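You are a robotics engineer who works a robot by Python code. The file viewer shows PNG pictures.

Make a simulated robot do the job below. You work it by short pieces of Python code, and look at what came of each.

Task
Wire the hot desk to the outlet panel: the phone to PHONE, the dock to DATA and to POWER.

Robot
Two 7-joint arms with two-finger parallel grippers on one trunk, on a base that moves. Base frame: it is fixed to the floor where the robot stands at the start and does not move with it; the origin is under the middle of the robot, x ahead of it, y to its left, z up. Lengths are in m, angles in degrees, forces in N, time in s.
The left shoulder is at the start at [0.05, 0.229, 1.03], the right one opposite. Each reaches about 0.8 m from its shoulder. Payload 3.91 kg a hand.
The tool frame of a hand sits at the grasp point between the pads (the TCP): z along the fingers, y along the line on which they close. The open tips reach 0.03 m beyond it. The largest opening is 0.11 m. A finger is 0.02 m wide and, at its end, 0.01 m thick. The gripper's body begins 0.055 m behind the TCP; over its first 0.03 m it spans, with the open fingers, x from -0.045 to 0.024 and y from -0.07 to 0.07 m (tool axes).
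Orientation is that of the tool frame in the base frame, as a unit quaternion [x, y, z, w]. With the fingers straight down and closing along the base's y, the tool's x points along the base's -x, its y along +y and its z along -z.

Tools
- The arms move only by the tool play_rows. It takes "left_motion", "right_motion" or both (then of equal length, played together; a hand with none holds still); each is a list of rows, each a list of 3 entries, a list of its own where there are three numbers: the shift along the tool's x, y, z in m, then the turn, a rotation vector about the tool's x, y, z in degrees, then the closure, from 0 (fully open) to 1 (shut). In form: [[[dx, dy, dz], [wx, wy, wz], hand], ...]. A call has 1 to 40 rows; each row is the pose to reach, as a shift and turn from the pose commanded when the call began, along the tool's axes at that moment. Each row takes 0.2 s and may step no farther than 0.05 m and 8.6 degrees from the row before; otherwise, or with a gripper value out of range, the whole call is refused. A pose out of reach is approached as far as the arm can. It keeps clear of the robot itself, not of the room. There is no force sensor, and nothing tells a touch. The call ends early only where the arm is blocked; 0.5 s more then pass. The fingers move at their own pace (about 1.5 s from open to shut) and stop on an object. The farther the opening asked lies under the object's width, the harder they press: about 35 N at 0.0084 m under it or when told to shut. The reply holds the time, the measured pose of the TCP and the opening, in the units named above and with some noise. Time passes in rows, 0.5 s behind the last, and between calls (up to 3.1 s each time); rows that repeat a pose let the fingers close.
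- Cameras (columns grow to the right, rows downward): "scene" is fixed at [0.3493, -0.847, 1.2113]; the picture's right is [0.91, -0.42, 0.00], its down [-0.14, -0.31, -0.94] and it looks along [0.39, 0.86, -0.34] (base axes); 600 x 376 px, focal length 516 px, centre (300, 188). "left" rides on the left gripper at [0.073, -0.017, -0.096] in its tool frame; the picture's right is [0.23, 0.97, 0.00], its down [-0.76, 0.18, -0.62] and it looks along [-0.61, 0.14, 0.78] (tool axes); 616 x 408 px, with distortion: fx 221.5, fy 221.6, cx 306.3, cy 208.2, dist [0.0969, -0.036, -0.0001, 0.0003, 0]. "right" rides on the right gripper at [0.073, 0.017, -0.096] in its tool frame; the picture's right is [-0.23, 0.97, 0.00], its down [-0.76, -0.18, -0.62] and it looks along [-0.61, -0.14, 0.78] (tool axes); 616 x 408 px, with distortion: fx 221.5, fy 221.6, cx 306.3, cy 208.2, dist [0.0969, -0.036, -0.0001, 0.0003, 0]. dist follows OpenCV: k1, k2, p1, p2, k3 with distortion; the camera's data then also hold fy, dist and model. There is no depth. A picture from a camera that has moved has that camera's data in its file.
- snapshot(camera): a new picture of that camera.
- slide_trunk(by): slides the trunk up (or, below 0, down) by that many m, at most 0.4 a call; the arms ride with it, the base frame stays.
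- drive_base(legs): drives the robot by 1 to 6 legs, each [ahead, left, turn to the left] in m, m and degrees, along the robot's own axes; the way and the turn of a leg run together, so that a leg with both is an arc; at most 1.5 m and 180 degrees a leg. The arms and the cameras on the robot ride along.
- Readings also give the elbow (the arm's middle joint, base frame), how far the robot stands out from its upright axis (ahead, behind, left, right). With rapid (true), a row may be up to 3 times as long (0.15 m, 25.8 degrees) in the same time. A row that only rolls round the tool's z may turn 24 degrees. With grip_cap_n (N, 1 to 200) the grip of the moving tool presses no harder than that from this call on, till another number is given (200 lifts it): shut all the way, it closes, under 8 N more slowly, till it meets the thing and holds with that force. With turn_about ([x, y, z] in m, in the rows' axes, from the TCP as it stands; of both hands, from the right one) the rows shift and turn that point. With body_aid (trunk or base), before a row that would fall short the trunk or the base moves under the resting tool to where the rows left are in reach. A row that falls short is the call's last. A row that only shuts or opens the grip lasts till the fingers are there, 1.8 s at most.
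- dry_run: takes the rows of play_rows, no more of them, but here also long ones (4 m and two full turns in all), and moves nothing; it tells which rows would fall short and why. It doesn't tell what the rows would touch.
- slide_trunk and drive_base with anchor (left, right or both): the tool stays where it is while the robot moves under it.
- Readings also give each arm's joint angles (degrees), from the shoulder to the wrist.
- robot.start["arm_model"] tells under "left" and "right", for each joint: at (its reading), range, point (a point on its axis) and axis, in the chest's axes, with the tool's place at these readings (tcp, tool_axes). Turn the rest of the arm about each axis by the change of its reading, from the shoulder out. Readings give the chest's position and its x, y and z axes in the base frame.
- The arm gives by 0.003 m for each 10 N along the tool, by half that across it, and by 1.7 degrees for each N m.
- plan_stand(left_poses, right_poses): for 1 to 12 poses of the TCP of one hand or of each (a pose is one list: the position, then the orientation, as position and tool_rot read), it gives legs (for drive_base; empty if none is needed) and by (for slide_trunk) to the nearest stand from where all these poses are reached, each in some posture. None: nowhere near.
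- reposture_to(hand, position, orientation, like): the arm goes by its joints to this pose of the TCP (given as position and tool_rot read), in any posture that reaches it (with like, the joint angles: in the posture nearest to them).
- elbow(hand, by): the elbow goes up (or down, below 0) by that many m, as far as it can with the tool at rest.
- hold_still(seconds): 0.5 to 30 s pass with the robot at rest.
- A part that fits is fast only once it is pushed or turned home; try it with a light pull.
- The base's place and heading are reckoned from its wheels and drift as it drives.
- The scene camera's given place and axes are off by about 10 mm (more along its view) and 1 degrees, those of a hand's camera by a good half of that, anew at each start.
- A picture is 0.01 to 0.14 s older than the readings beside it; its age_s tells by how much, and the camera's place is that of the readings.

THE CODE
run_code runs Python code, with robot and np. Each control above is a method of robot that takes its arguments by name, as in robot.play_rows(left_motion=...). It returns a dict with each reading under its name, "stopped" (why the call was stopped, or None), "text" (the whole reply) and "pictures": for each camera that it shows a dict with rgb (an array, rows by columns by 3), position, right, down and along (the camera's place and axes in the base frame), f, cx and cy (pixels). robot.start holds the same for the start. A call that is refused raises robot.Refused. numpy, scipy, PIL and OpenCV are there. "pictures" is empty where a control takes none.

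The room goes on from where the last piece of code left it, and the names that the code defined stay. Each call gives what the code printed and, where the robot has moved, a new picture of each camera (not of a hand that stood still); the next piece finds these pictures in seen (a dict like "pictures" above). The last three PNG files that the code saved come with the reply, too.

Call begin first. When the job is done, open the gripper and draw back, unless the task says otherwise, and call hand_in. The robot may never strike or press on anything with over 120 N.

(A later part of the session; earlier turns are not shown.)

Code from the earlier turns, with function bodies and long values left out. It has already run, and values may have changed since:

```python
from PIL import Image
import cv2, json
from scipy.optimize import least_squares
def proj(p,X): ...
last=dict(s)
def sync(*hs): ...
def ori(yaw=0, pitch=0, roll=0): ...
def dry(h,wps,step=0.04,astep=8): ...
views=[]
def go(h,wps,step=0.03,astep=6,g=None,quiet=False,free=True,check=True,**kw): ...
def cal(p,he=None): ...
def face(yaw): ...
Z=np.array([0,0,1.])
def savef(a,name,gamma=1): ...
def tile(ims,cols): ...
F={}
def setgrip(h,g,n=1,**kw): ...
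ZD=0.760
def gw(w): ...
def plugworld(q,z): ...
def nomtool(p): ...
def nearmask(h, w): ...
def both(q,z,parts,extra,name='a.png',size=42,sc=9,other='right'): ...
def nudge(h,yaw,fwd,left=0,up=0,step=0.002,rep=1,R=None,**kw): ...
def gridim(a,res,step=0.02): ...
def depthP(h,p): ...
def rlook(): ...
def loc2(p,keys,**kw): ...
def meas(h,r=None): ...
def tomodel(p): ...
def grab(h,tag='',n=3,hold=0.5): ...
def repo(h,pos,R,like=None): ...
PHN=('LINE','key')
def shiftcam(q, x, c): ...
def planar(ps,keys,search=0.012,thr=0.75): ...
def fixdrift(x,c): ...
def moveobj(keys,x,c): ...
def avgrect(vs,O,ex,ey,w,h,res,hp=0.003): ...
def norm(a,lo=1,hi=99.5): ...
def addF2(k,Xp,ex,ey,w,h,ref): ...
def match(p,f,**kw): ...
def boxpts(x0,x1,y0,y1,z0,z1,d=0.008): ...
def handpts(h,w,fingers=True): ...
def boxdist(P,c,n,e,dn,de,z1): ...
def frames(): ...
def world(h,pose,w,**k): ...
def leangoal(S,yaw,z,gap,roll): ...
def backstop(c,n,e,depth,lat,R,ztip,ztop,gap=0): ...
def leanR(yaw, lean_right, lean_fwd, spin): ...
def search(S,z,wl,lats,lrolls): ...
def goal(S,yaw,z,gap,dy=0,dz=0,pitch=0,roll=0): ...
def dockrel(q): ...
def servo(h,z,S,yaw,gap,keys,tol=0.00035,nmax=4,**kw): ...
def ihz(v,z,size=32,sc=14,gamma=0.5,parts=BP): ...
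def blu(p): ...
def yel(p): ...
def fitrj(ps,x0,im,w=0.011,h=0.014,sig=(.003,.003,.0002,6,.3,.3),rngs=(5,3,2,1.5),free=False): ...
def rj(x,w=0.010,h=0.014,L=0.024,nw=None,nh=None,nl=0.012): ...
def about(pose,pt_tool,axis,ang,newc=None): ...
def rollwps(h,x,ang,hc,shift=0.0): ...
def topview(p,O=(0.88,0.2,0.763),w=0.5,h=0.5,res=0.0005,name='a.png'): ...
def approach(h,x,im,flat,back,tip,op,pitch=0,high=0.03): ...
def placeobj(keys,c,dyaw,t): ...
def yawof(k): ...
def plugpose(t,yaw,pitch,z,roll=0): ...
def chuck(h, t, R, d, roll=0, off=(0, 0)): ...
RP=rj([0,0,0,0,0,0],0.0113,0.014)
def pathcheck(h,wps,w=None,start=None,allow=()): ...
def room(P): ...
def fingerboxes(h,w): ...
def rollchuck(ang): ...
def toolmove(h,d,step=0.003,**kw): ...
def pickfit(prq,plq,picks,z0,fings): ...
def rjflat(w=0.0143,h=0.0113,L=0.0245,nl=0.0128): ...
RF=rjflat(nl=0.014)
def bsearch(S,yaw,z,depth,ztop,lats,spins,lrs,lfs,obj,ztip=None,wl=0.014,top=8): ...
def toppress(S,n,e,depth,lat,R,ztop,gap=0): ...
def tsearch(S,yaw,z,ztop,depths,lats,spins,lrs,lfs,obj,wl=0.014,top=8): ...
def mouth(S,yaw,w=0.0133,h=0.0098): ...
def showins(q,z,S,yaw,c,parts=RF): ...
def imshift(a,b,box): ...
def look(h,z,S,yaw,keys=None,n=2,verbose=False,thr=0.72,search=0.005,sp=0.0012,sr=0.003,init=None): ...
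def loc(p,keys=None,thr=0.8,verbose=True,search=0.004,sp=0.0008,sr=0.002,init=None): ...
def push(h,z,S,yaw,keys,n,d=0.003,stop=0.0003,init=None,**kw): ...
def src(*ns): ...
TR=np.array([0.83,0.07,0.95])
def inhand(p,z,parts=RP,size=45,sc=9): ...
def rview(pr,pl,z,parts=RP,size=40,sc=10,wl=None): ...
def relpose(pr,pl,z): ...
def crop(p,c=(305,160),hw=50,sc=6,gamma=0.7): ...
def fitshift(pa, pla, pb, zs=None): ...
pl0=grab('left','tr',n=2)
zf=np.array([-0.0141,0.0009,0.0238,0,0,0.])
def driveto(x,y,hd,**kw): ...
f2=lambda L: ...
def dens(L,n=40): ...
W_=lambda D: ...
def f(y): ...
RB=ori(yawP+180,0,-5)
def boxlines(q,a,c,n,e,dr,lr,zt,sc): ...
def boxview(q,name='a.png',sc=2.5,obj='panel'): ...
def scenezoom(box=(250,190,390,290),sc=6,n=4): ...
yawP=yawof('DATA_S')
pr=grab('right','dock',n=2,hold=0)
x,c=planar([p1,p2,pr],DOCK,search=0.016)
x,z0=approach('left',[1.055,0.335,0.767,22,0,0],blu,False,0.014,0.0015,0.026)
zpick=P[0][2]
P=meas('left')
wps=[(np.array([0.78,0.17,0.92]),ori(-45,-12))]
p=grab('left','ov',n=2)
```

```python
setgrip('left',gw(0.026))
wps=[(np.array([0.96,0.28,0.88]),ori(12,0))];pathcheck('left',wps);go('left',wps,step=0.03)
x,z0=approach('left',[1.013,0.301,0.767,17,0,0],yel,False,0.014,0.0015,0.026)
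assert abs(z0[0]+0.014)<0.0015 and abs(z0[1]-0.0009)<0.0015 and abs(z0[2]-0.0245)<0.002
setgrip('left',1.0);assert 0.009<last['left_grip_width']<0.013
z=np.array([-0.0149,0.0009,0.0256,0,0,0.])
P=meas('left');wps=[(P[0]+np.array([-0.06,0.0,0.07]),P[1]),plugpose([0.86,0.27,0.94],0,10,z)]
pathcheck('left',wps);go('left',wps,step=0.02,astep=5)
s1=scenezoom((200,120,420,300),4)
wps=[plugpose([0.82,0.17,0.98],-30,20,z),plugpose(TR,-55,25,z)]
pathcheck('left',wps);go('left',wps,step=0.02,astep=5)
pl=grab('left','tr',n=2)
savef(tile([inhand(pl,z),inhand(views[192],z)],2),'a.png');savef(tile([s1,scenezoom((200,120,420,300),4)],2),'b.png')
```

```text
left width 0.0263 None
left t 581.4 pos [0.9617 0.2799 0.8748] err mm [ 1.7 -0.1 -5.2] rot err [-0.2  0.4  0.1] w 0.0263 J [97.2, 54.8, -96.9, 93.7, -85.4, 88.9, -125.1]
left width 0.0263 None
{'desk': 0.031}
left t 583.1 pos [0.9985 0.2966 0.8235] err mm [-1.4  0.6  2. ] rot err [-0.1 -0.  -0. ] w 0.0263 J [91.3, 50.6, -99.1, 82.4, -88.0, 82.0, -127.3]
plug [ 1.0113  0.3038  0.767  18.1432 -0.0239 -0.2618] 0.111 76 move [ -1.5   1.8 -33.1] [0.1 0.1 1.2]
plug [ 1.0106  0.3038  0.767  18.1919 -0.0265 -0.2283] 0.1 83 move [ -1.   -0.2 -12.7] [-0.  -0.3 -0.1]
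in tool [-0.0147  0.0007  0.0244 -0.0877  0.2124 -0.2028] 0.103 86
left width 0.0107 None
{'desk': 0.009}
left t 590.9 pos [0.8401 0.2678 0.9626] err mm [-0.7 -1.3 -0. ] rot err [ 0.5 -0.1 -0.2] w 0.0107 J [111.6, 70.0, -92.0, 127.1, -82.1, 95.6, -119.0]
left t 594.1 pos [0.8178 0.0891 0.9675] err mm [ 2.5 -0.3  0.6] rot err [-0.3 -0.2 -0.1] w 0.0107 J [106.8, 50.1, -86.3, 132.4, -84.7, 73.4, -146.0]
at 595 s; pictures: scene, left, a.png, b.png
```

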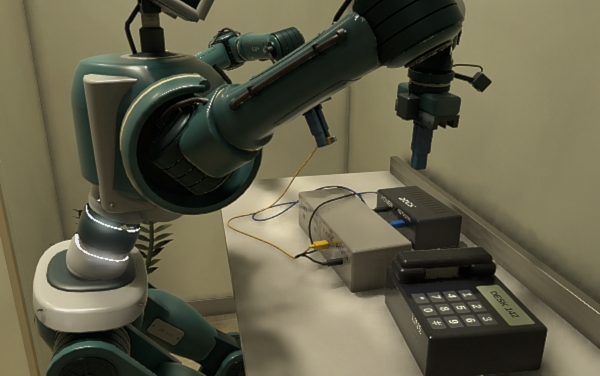

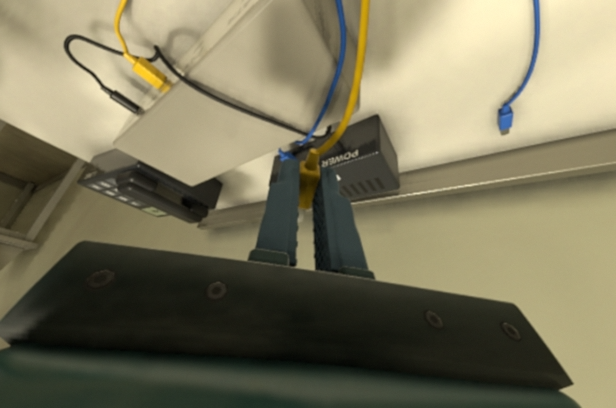

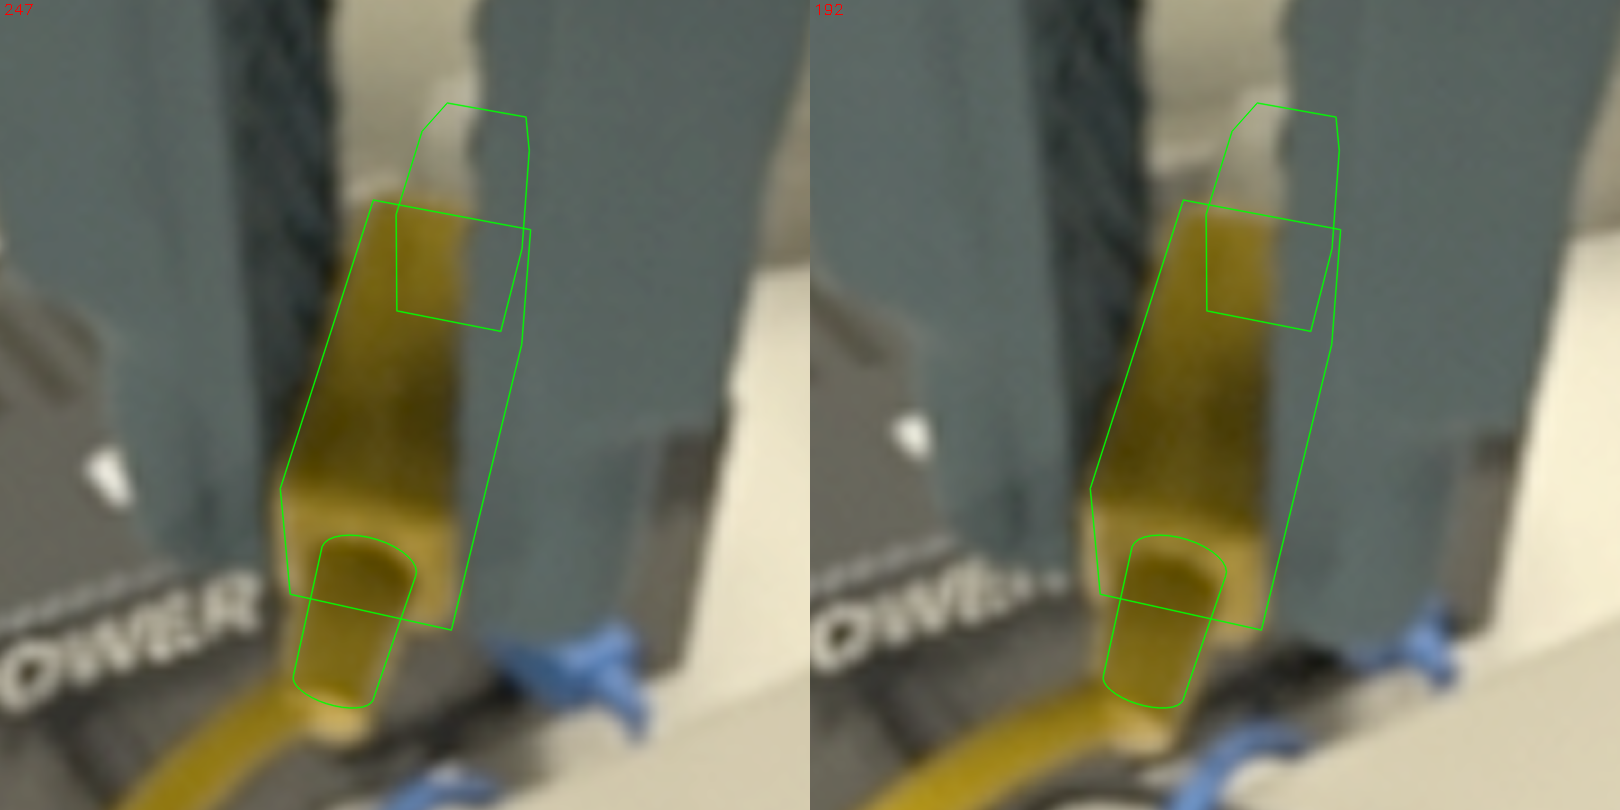

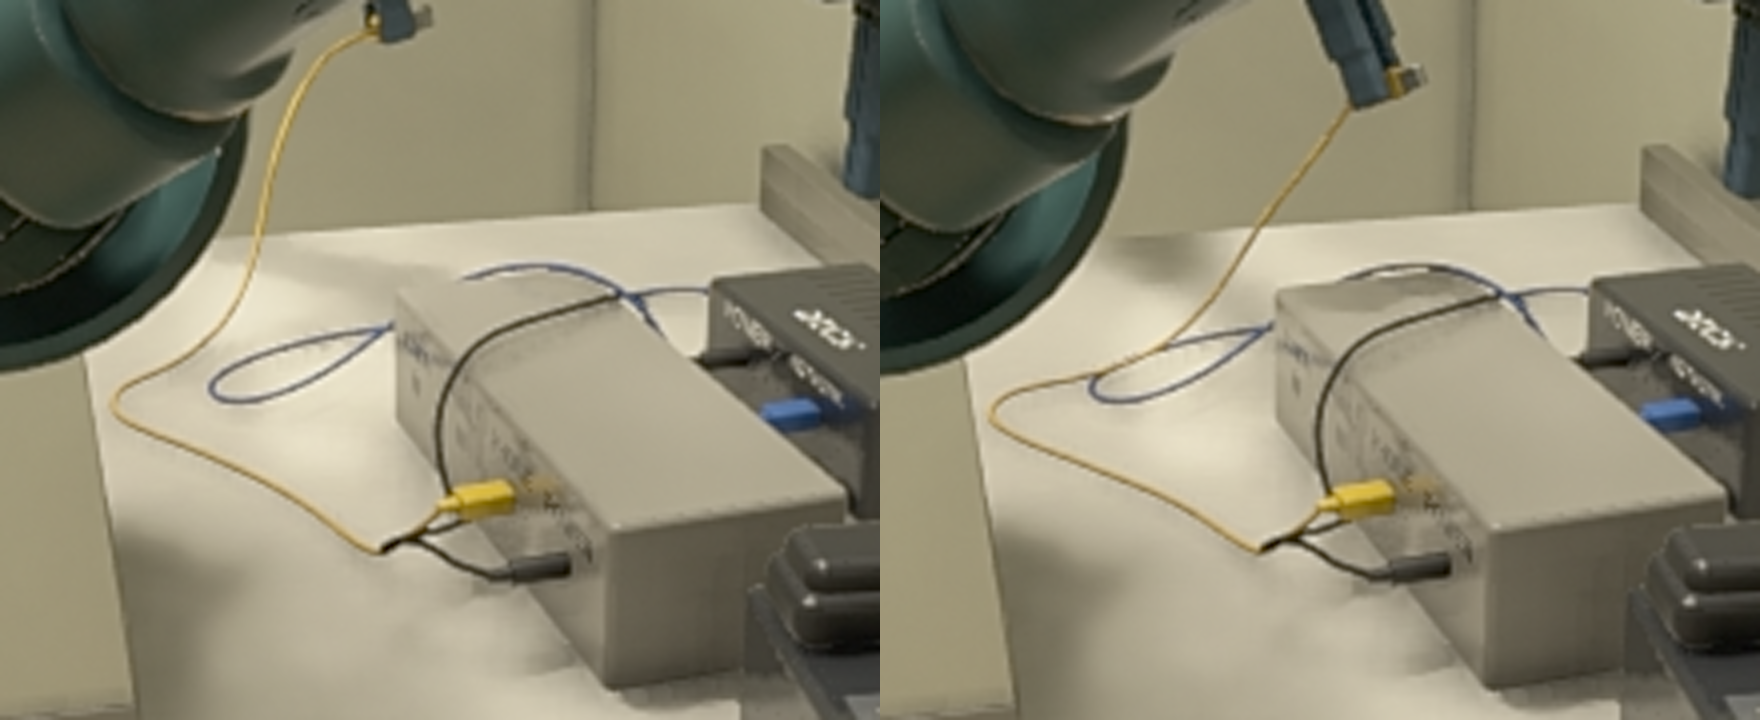

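```python
z=np.array([-0.0160,0.0009,0.0254,0,0,0.])
def tochuck():
    global pl,pr
    t,R=plugworld(cal(pl),z)
    setgrip('right',gw(0.03))
    C9=chuck('right',t,R,0.07,roll=-60);C=chuck('right',t,R,0.07)
    wps=[(C9[0]+np.array([-0.03,-0.09,0.01]),C9[1]),(C[0]+np.array([-0.01,-0.03,0]),C[1]),C,chuck('right',t,R,0.025)]
    pathcheck('right',wps)
    go('right',wps[:1],step=0.025,astep=6);go('right',wps[1:3],step=0.025,astep=6)
    assert last['right_joint angles'][6]<-60
    go('right',wps[3:],step=0.015,astep=6)
    pl=grab('left','tr',n=2);pr=grab('right','tr',n=2,hold=0)
    print(relpose(pr,pl,z)[0]*1e3,fitshift(views[194],views[193],pr),imshift(views[194],pr,(286,110,330,150)))
    savef(tile([crop(views[194]),crop(pr),rview(pr,pl,z,RP,50,6)],3),'a.png')
tochuck()
```

```text
right width 0.0299 None
{'hand': 0.031}
right t 599.4 pos [ 0.8525 -0.094   1.006 ] err mm [0.7 1.9 0.3] rot err [0.3 0.  0.2] w 0.0299 J [98.0, 41.5, -94.5, 87.8, -19.6, 84.3, -26.2]
right t 602.3 pos [ 0.8798 -0.0095  0.9941] err mm [-1.7 -3.1 -0.9] rot err [-0.2 -0.1 -0.2] w 0.0299 J [88.4, 26.7, -82.2, 78.6, -30.1, 81.5, -78.3]
right t 603.4 pos [0.8574 0.028  0.9761] err mm [-0.8  1.1  0.5] rot err [0.2 0.3 0.1] w 0.0299 J [86.3, 24.2, -82.9, 83.2, -31.9, 75.0, -76.5]
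[-1.7827  1.0808 53.6724] (array([-1.8735,  0.968 ,  1.1025]), np.float64(0.7343475343876271)) [1.8024 1.4548]
at 604 s; pictures: scene, right, a.png
```

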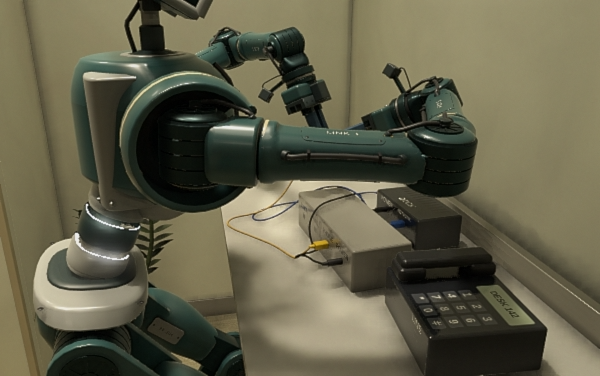

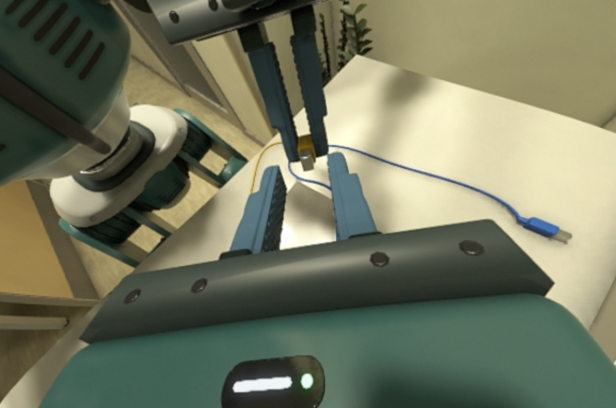

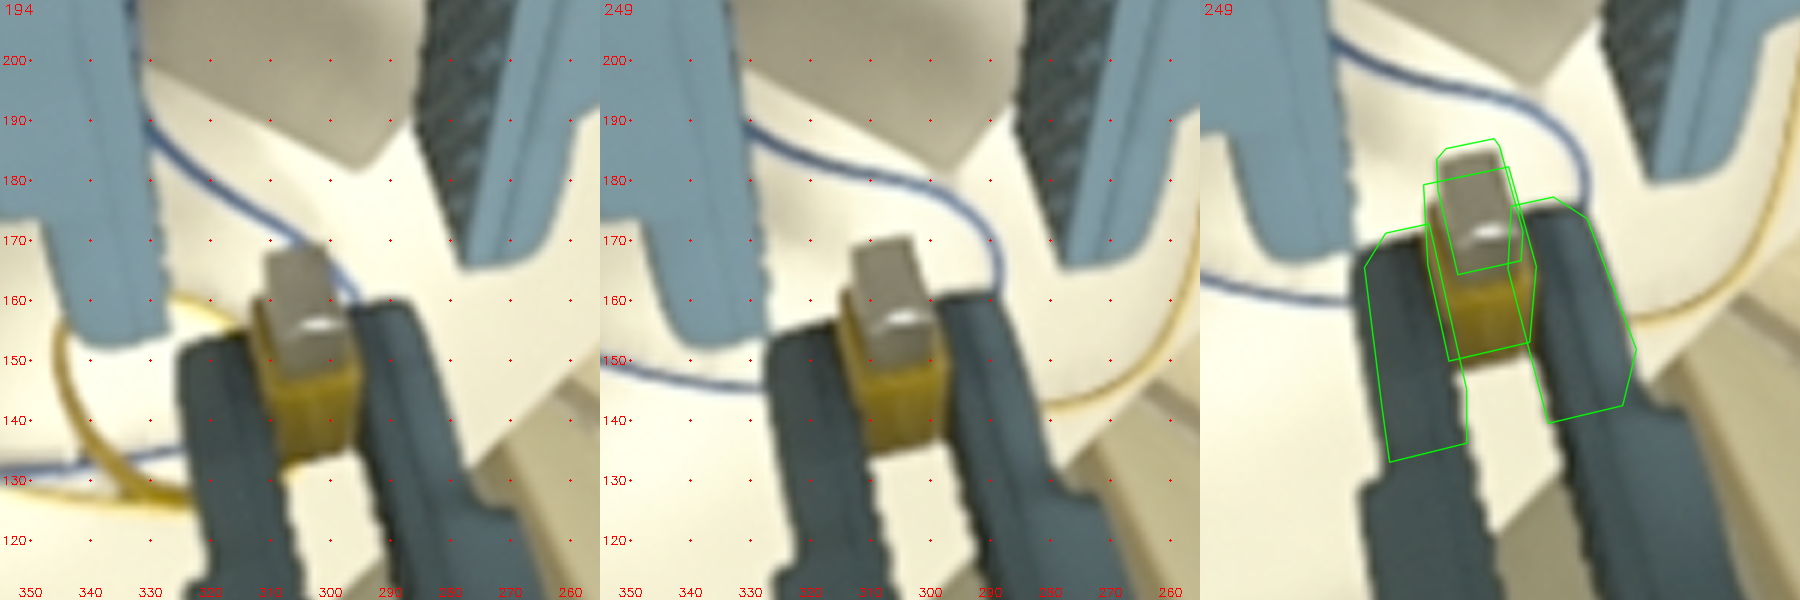

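```python
setgrip('right',gw(0.02))
toolmove('right',[-0.0006,0.0011,0.0228],step=0.006)
pl=grab('left','tr',n=2);pr=grab('right','tr',n=2,hold=0)
print(relpose(pr,pl,z)[0]*1e3,fitshift(views[196],views[195],pr),imshift(views[196],pr,(288,125,318,168)))
savef(tile([crop(views[196]),crop(pr),crop(pl,(305,190))],3),'a.png')
```

```text
right width 0.02 None
[-1.1731 -1.0654 31.1405] (array([ 0.1504, -0.6718,  0.0931]), np.float64(2.261491536183943)) [-0.658   0.2506]
at 606 s; pictures: scene, right, a.png
```

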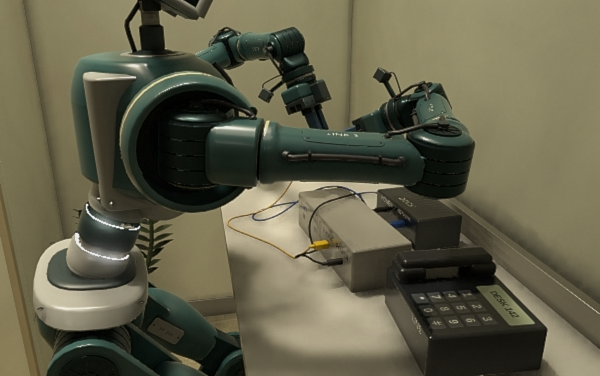

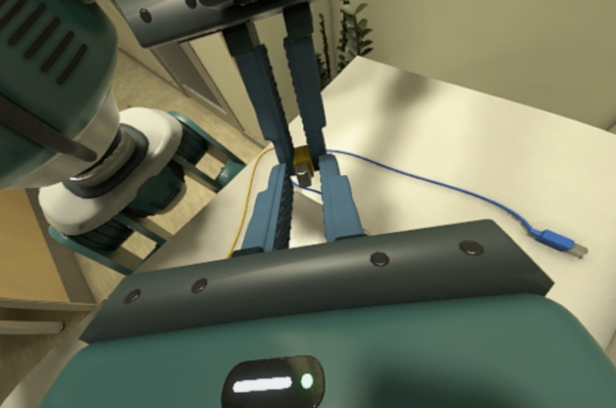

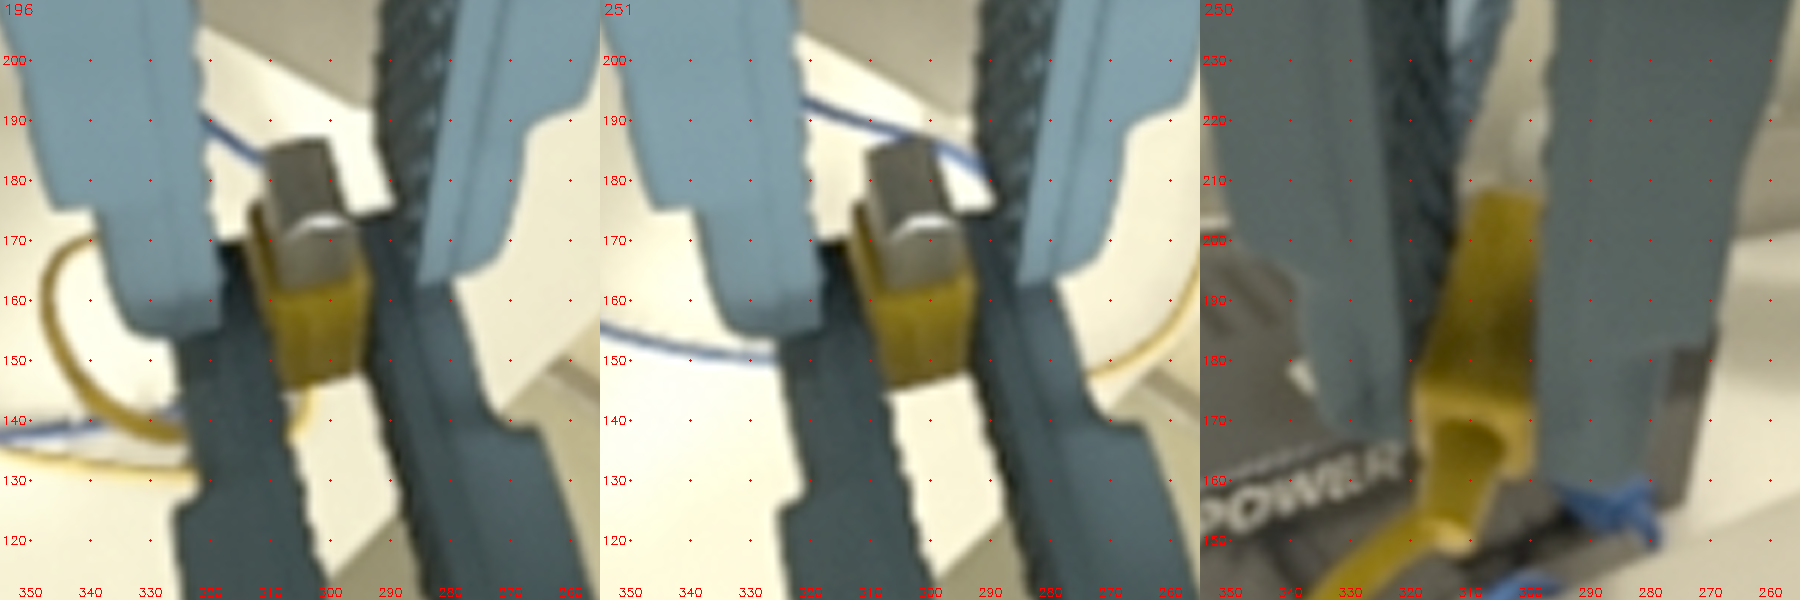

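```python
toolmove('right',[-0.0005,-0.0008,0.0007],step=0.003)
def doroll():
    global pl,pr,pl0
    setgrip('right',1.0)
    assert 0.005<last['right_grip_width']<0.009
    setgrip('left',gw(0.028))
    pl0=grab('left','tr',n=2)
    rollchuck(-90)
    pl=grab('left','tr',n=2);pr=grab('right','tr',n=2,hold=0)
    print('left image shift',imshift(views[198],pl,(296,158,327,212)),'right',imshift(views[199],pr,(262,118,312,148)))
    savef(tile([crop(views[197],(305,190)),crop(views[198],(305,190)),crop(views[199]),crop(pl0,(305,190)),crop(pl,(305,190)),crop(pr)],3),'a.png')
doroll()
```

```text
right width 0.0066 None
left width 0.0281 None
right t 612.8 pos [0.8488 0.0473 0.966 ] err mm [0.2 1.2 0.5] rot err [-0.2  0.1 -0.1] w 0.0066 J [101.0, 21.7, -105.0, 84.9, -12.3, 66.4, 0.5]
left image shift [0.053  0.2118] right [ 1.1704 -0.191 ]
at 613 s; pictures: scene, right, left, a.png
```

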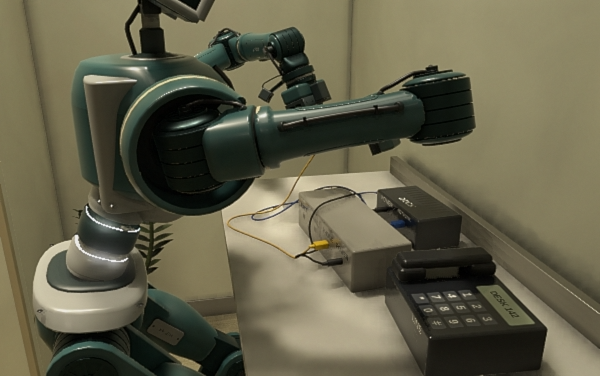

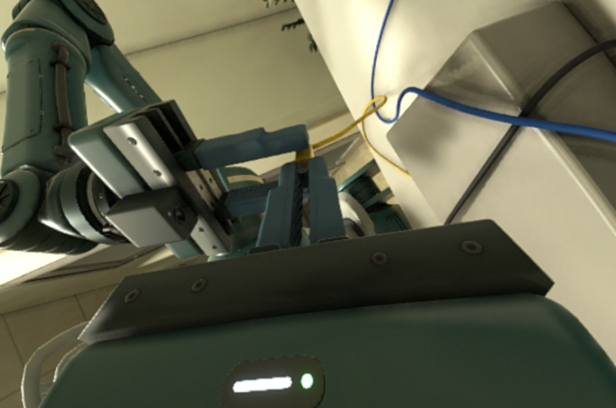

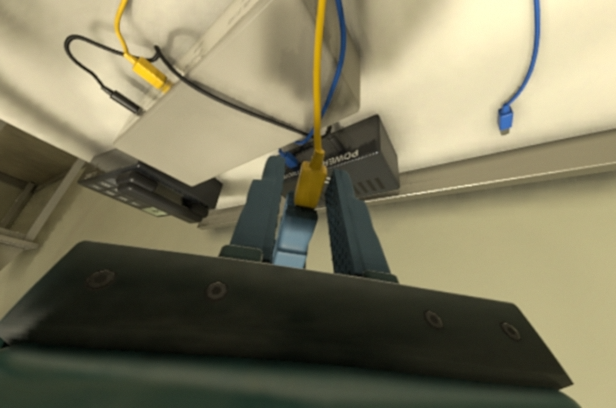

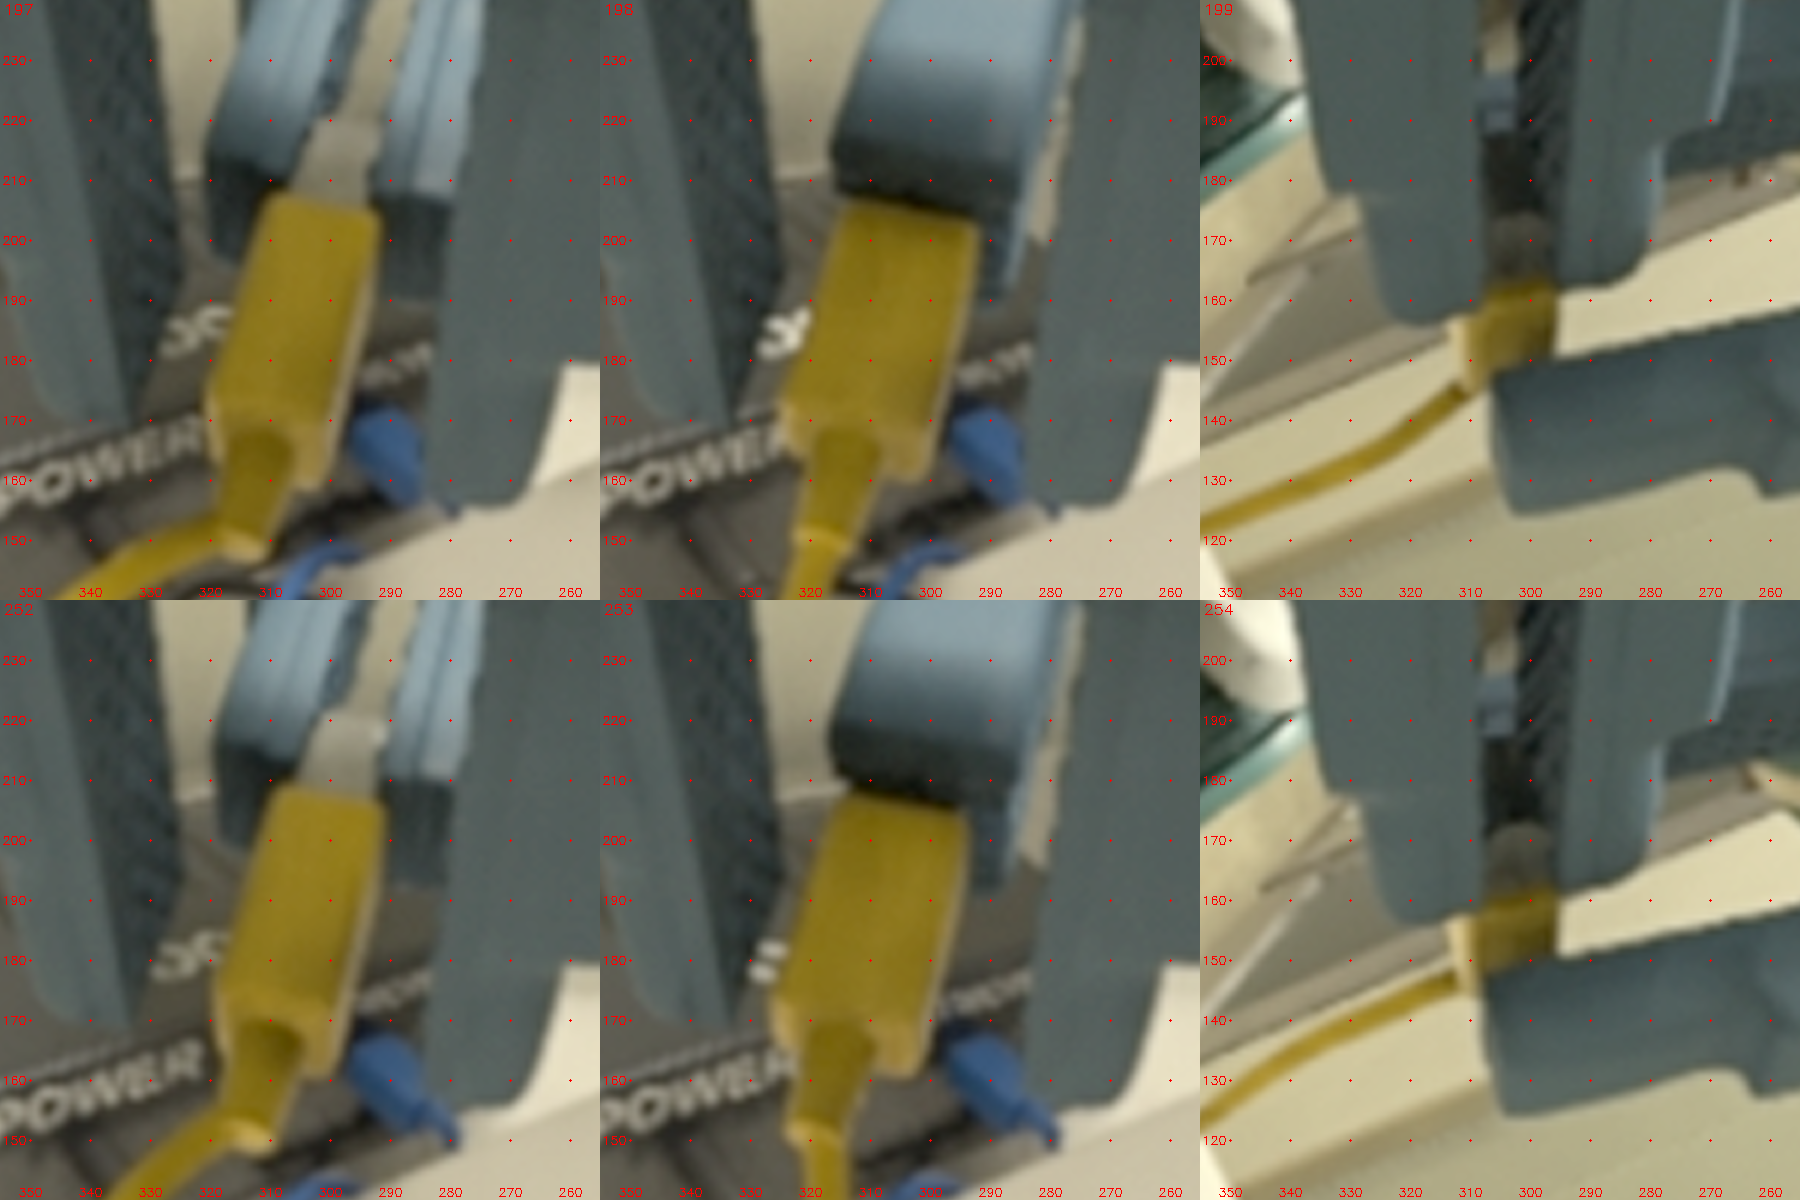

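```python
def regrip(d):
    global pl,pr
    toolmove('left',d)
    setgrip('left',1.0)
    assert 0.012<last['left_grip_width']<0.0155
    setgrip('right',gw(0.03))
    toolmove('right',[0,0,-0.02],step=0.006)
    pl=grab('left','tr',n=3);pr=grab('right','tr',n=2,hold=0)
    savef(tile([crop(views[200],(305,190),35,8),crop(pl,(305,190),35,8),inhand(pl,zf,RF,35,8),crop(views[201],(305,155),35,8),crop(pr,(305,155),35,8),rview(pr,pl,zf,RF,35,8)],3),'a.png')
regrip([-0.0005,0.0022,0.0012])
```

```text
left width 0.0138 None
right width 0.03 None
at 617 s; pictures: scene, right, left, a.png
```

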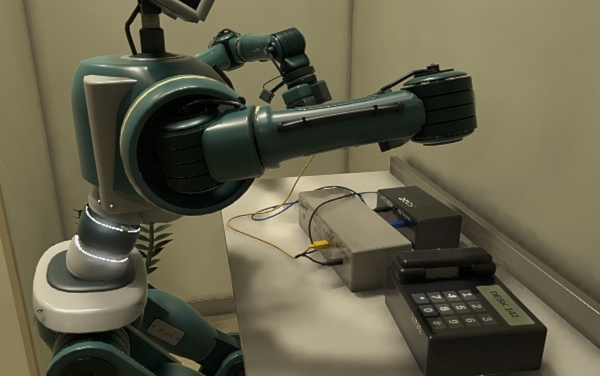

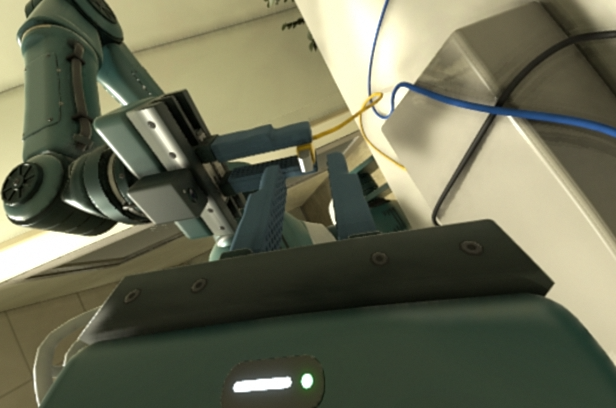

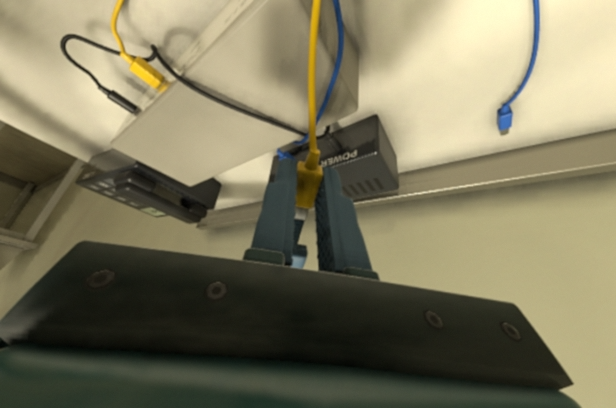

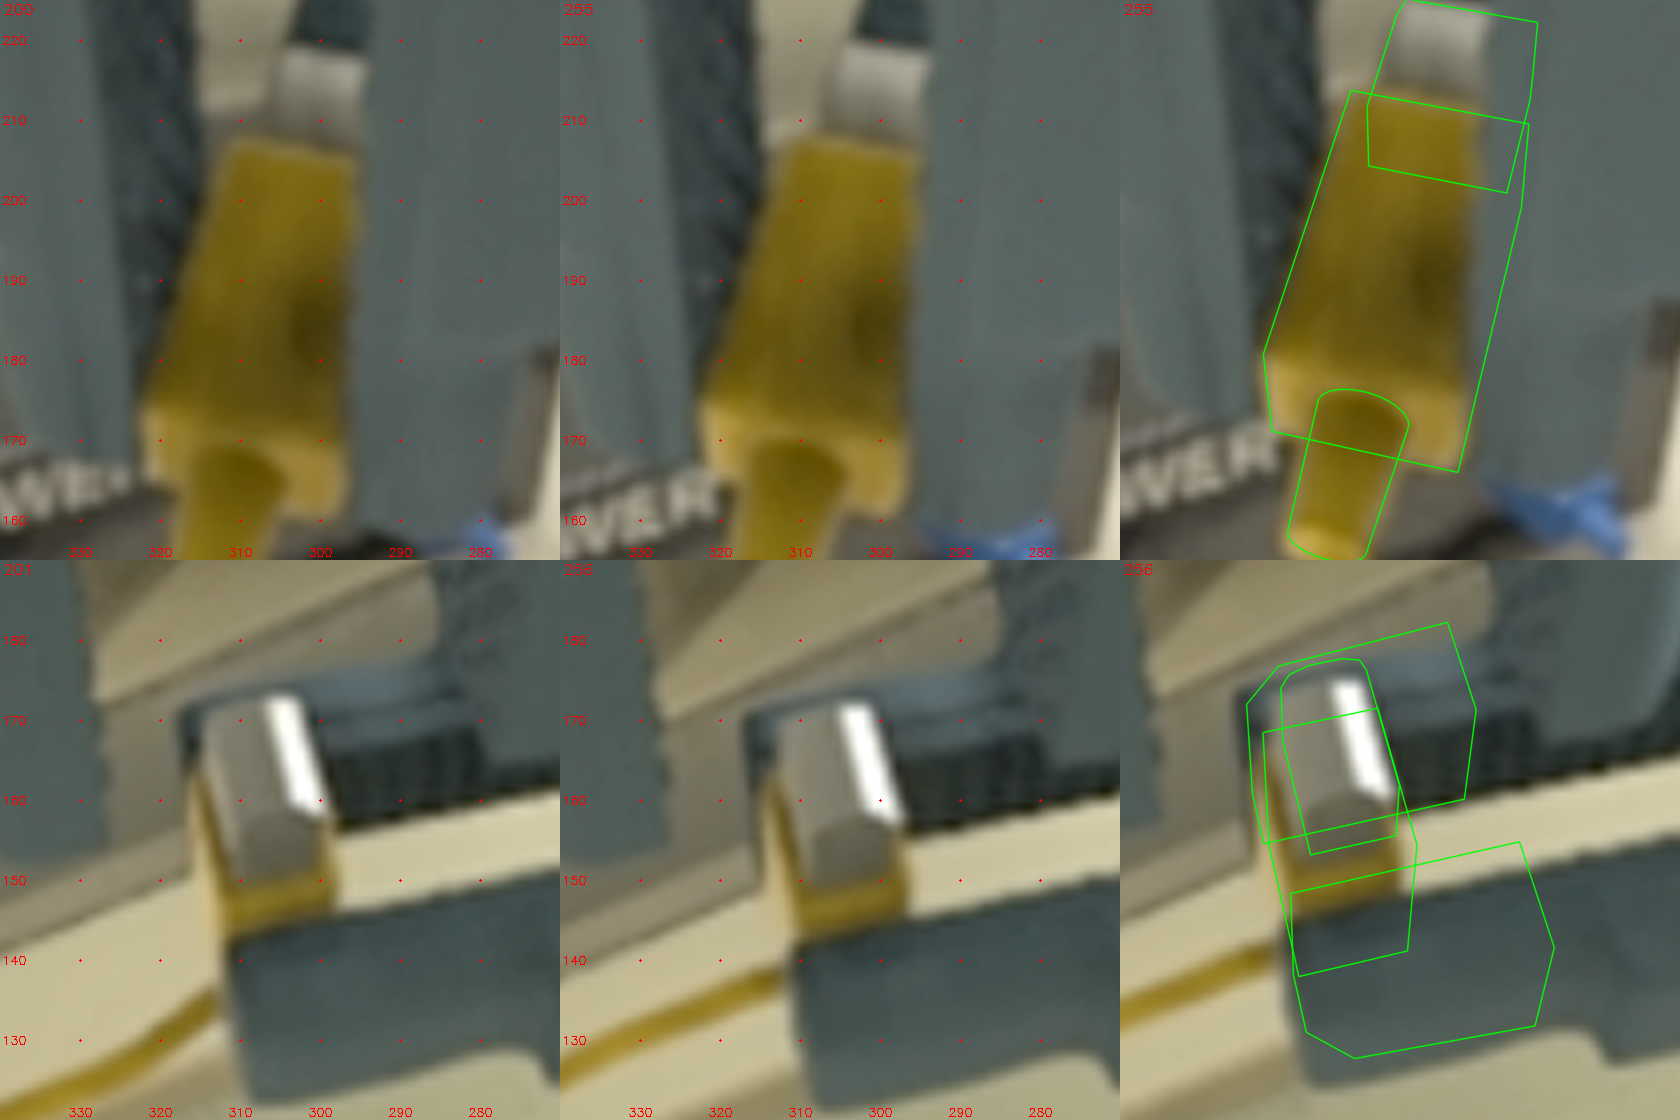

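```python
zf=np.array([-0.0141,0.0009,0.0235,0,0,0.])
def unchuck():
    P=meas('right');wps=[(P[0]+P[1].apply([0,0,-0.04]),P[1]),(P[0]+P[1].apply([0,0,-0.04])+np.array([-0.03,-0.12,0.02]),P[1])]
    pathcheck('right',wps);go('right',wps,step=0.03)
    setgrip('right',1.0)
    wps=[(np.array([0.85,-0.22,0.99]),ori(yawP+180,0,-5))];pathcheck('right',wps);go('right',wps,step=0.03,astep=6)
unchuck()
wps=[plugpose([0.815,0.06,0.93],-15,0,zf)];pathcheck('left',wps);go('left',wps,step=0.02,astep=6)
wps=[(np.array([0.86,-0.33,0.97]),ori(164,0,-5))];pathcheck('right',wps);go('right',wps,step=0.03,astep=6)
pr=grab('right','phone',n=2);PHD=0.16
q=loc(pr,keys=PHN,search=0.006,sp=0.002,sr=0.004);boxview(q,obj='phone')
print(F['LINE_S']['X'],yawof('LINE_S'))
```

```text
{'hand': 0.031}
right t 619.2 pos [ 0.8484 -0.1191  1.0119] err mm [-0.9 -1.1 -0.4] rot err [0. 0. 0.] w 0.03 J [106.6, 43.6, -105.8, 88.2, -13.2, 85.5, -1.8]
right width 0.0 None
right t 622.8 pos [ 0.8495 -0.2198  0.9899] err mm [-0.5  0.2 -0.1] rot err [ 0.2 -0.1 -0.3] w 0.0 J [137.4, 47.1, -124.9, 109.0, -57.4, 79.4, 53.6]
left t 624.9 pos [0.8005 0.0623 0.9537] err mm [-0.6 -0.5  0.2] rot err [ 0.2 -0.   0.2] w 0.0138 J [110.7, 30.2, -92.7, 117.7, -70.6, 88.9, -103.9]
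right t 626.2 pos [ 0.8602 -0.3296  0.9695] err mm [ 0.2  0.4 -0.5] rot err [0.1 0.3 0.3] w 0.0 J [132.8, 61.7, -123.9, 103.3, -66.8, 87.0, 47.4]
view 257 shift [-0.42  0.46 -0.37] rot [ 0.03 -0.01  0.07] rms 0.067 ['key00', 'key01', 'key02', 'key03', 'key10', 'key11', 'key12', 'key13', 'key20', 'key21', 'key22', 'key23']
[ 0.7245 -0.3818  0.7992] -16.03
at 627 s; pictures: scene, right, left, a.png
```

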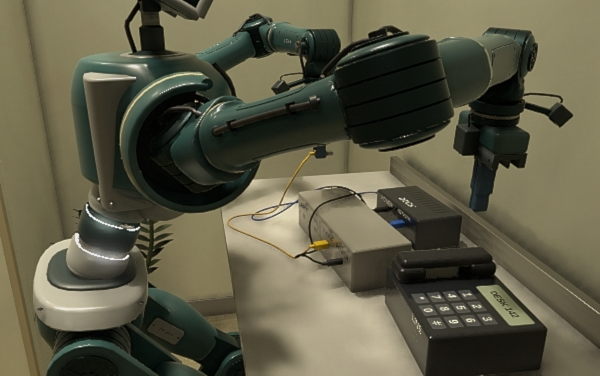

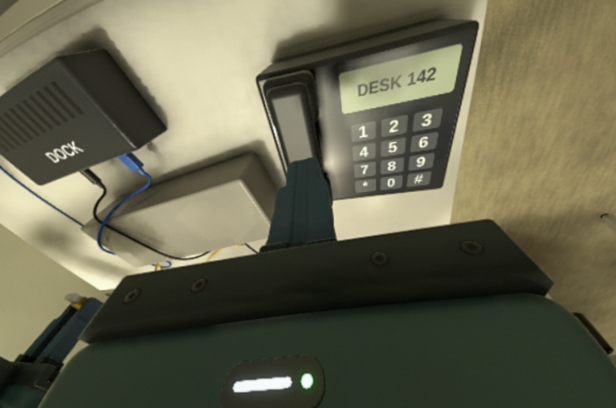

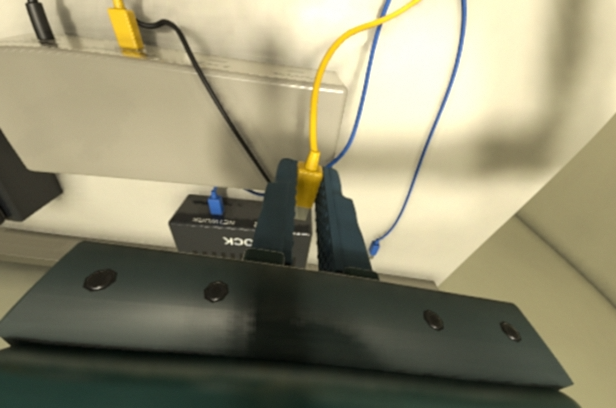

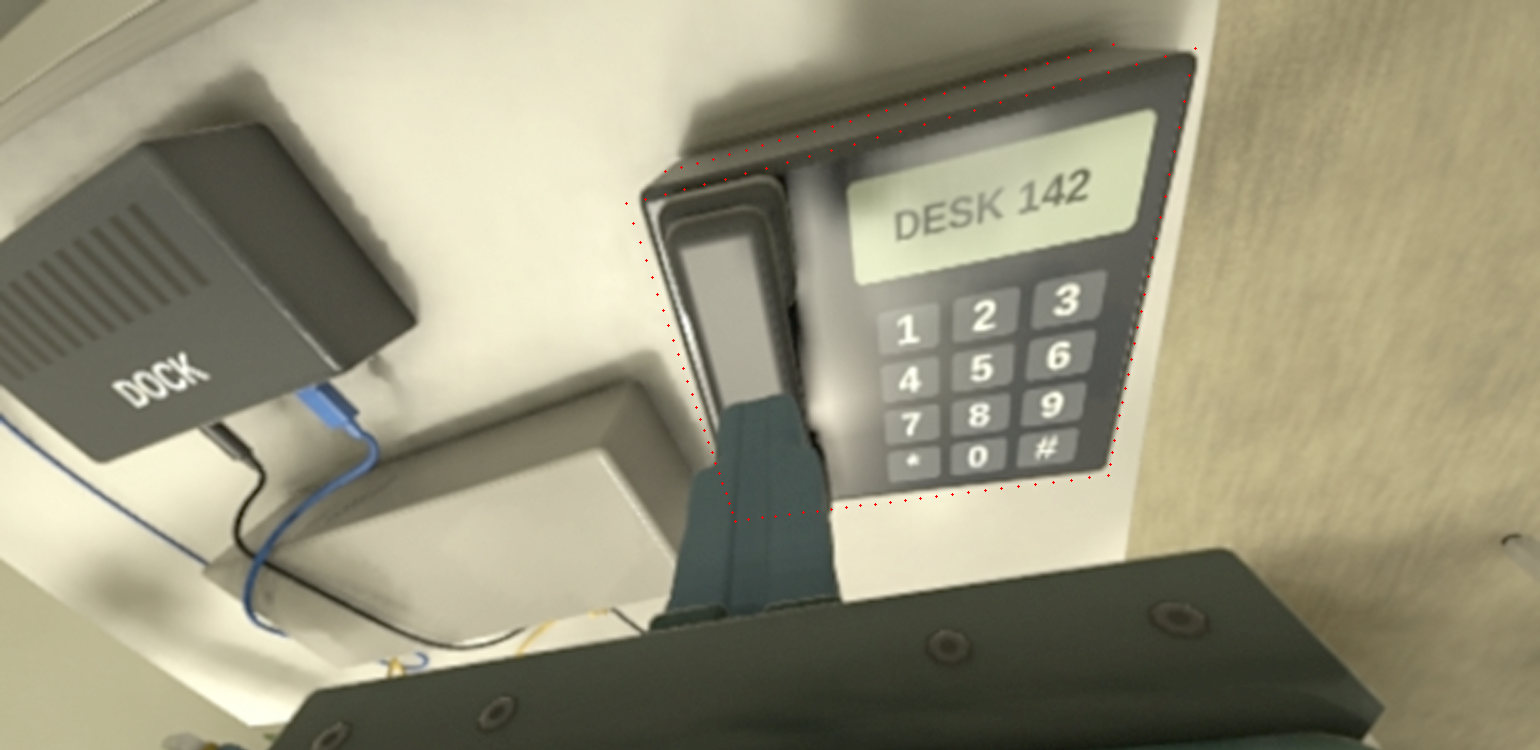

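```python
SL=F['LINE_S']['X'];yawL=yawof('LINE_S');nL,eL=face(yawL)
def PP(d,l,z_): return np.r_[(SL+nL*d+eL*l)[:2],z_]
def f(y):
    D_,T_,L_,R_=y
    return np.concatenate([proj(q,PP(*a))[0]-(np.array(b)/2.5-0.5) for a,b in [((D_,L_,T_),(643,193)),((D_,R_,T_),(1196,55)),((0,R_,T_),(1107,468)),((D_,L_,ZD),(680,161)),((D_,R_,ZD),(1113,44))]])
s=least_squares(f,[0.16,0.828,-0.145,0.044]);print(s.x,s.fun.round(1));PHD,PHT=s.x[:2]
s1=scenezoom((200,140,420,300),4)
wps=[(np.array([0.86,-0.20,0.99]),RB)];pathcheck('right',wps);go('right',wps,step=0.03)
r=driveto(0.35,-0.02,-12)
s2=scenezoom((200,140,420,300),4)
savef(tile([s1,s2],2),'a.png')
```

```text
[ 0.1601  0.8251 -0.1379  0.0445] [ 1.1  1.8 -1.3 -3.2  0.1  1.6 -0.   2.7  0.7 -0.2]
right t 628.2 pos [ 0.8605 -0.1995  0.9903] err mm [0.5 0.5 0.3] rot err [ 0.  -0.2 -0. ] w 0.0 J [129.3, 45.5, -115.5, 106.6, -60.6, 82.6, 56.7]
leg [-0.102 -0.047 -8.1  ]
None [0.3516, -0.0161, -12.1]
left t 629.7 pos [ 0.6942 -0.0204  0.9533] err mm [0. 0. 0.] rot err [0. 0. 0.] w 0.0138 J [110.6, 30.3, -92.7, 117.8, -70.6, 88.7, -104.0]
right t 629.7 pos [ 0.7168 -0.2882  0.9903] err mm [0. 0. 0.] rot err [0. 0. 0.] w 0.0 J [129.3, 45.6, -115.5, 106.6, -60.6, 82.6, 56.6]
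at 630 s; pictures: scene, right, left, a.png
```

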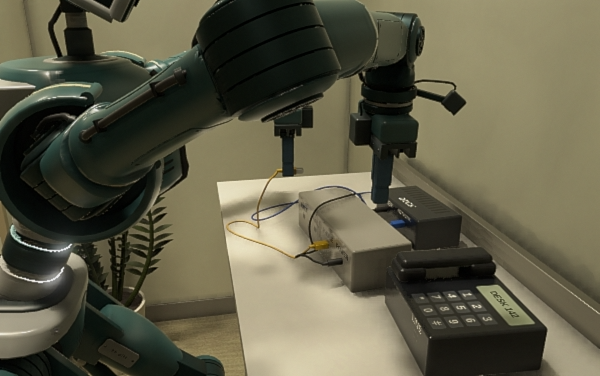

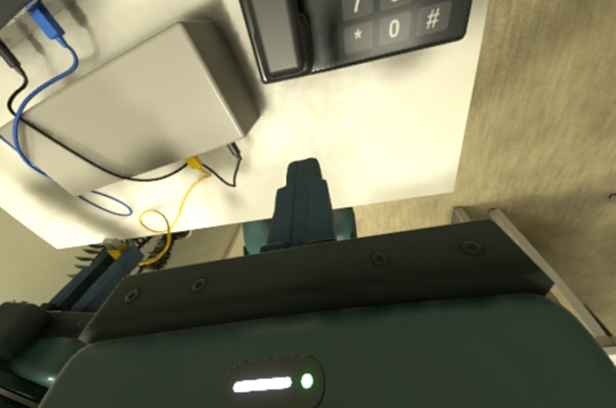

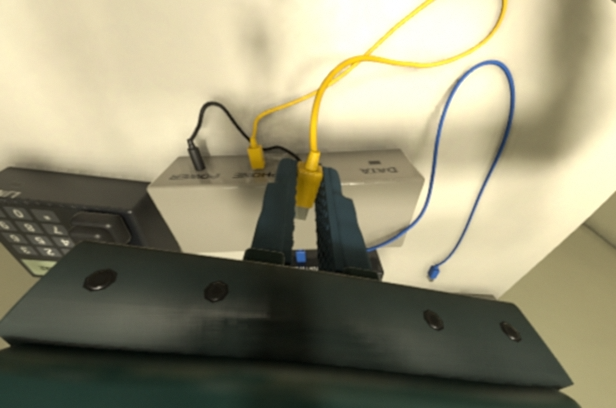

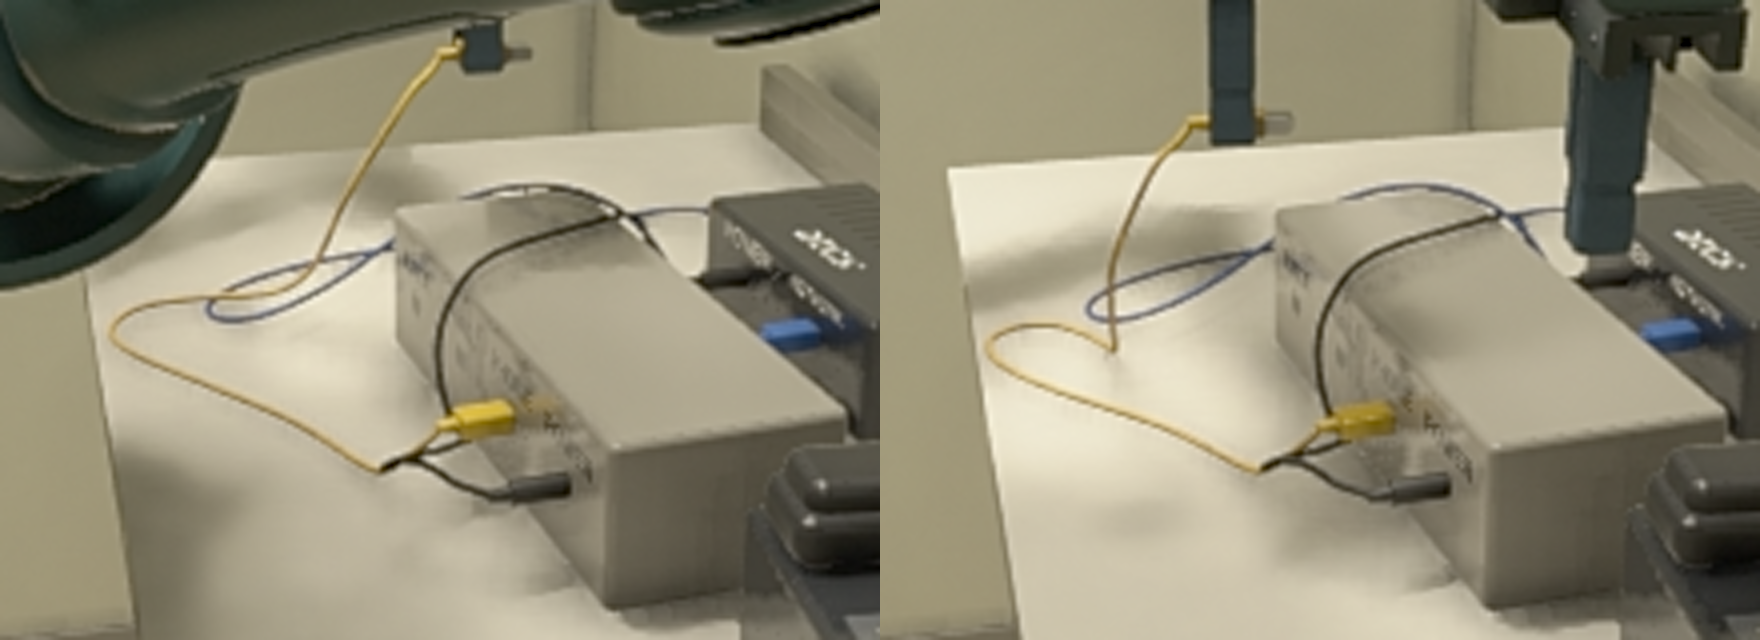

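```python
r=driveto(0.355,-0.06,-25)
RBL=ori(yawL+180,0,-10)
B=backstop(SL,nL,eL,0.162,0.0,RBL,0.803,0.825,gap=0.005);print(B[0])
wps=[(np.array([0.80,-0.44,0.97]),RBL),(B[0]+Z*0.06,RBL)];pathcheck('right',wps+[B]);sync();print(dry('right',wps+[B]))
go('right',wps,step=0.03)
print(last['right_elbow'])
wps=[plugpose([0.665,-0.20,0.90],yawL-8,0,zf),plugpose([0.655,-0.30,0.875],yawL-8,0,zf)];pathcheck('left',wps);print(dry('left',wps+[goal(SL,yawL,zf,0.03),goal(SL,yawL,zf,-0.008)]))
```

```text
leg [  0.013  -0.042 -12.9  ]
None [0.3455, -0.058, -25.1]
left t 631.1 pos [ 0.6819 -0.1446  0.954 ] err mm [0. 0. 0.] rot err [0. 0. 0.] w 0.0138 J [110.6, 30.3, -92.7, 117.8, -70.6, 88.7, -104.0]
right t 631.1 pos [ 0.6418 -0.4122  0.99  ] err mm [0. 0. 0.] rot err [0. 0. 0.] w 0.0 J [129.3, 45.6, -115.5, 106.6, -60.6, 82.6, 56.6]
[ 0.8932 -0.4357  0.8325]
{'wall': 0.017, 'phone': 0.034}
{'wall': 0.017, 'phone': 0.007}
right hand would fall short: row 9, 10, 11 (row 9: the arm is stretched; short by 0.02 m and 0.0 degrees; no clear posture reaches the last pose from here; it does with the base 0.1 m ahead and 0.0 to the left; it does with the tool turned by [15.0, -26.0, -4.0] degrees about the base axes; with body_aid the robot looks for a place from which the rows are in reach)
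Traceback (most recent call last):
  File "code139", line 5, in <module>
    go('right',wps,step=0.03)
    ~~^^^^^^^^^^^^^^^^^^^^^^^
  File "code12", line 8, in go
    if 'every row is in reach' not in t: raise RuntimeError(t)
                                         ^^^^^^^^^^^^^^^^^^^^^
RuntimeError: right hand would fall short: row 11 (row 11: the arm is stretched; short by 0.019 m and 0.0 degrees; no clear posture reaches the last pose from here; it does with the base 0.1 m ahead and 0.0 to the left; it does with the tool turned by [15.0, -26.0, -4.0] degrees about the base axes; with body_aid the robot looks for a place from which the rows are in reach)
at 631 s; pictures: scene, right, left
```

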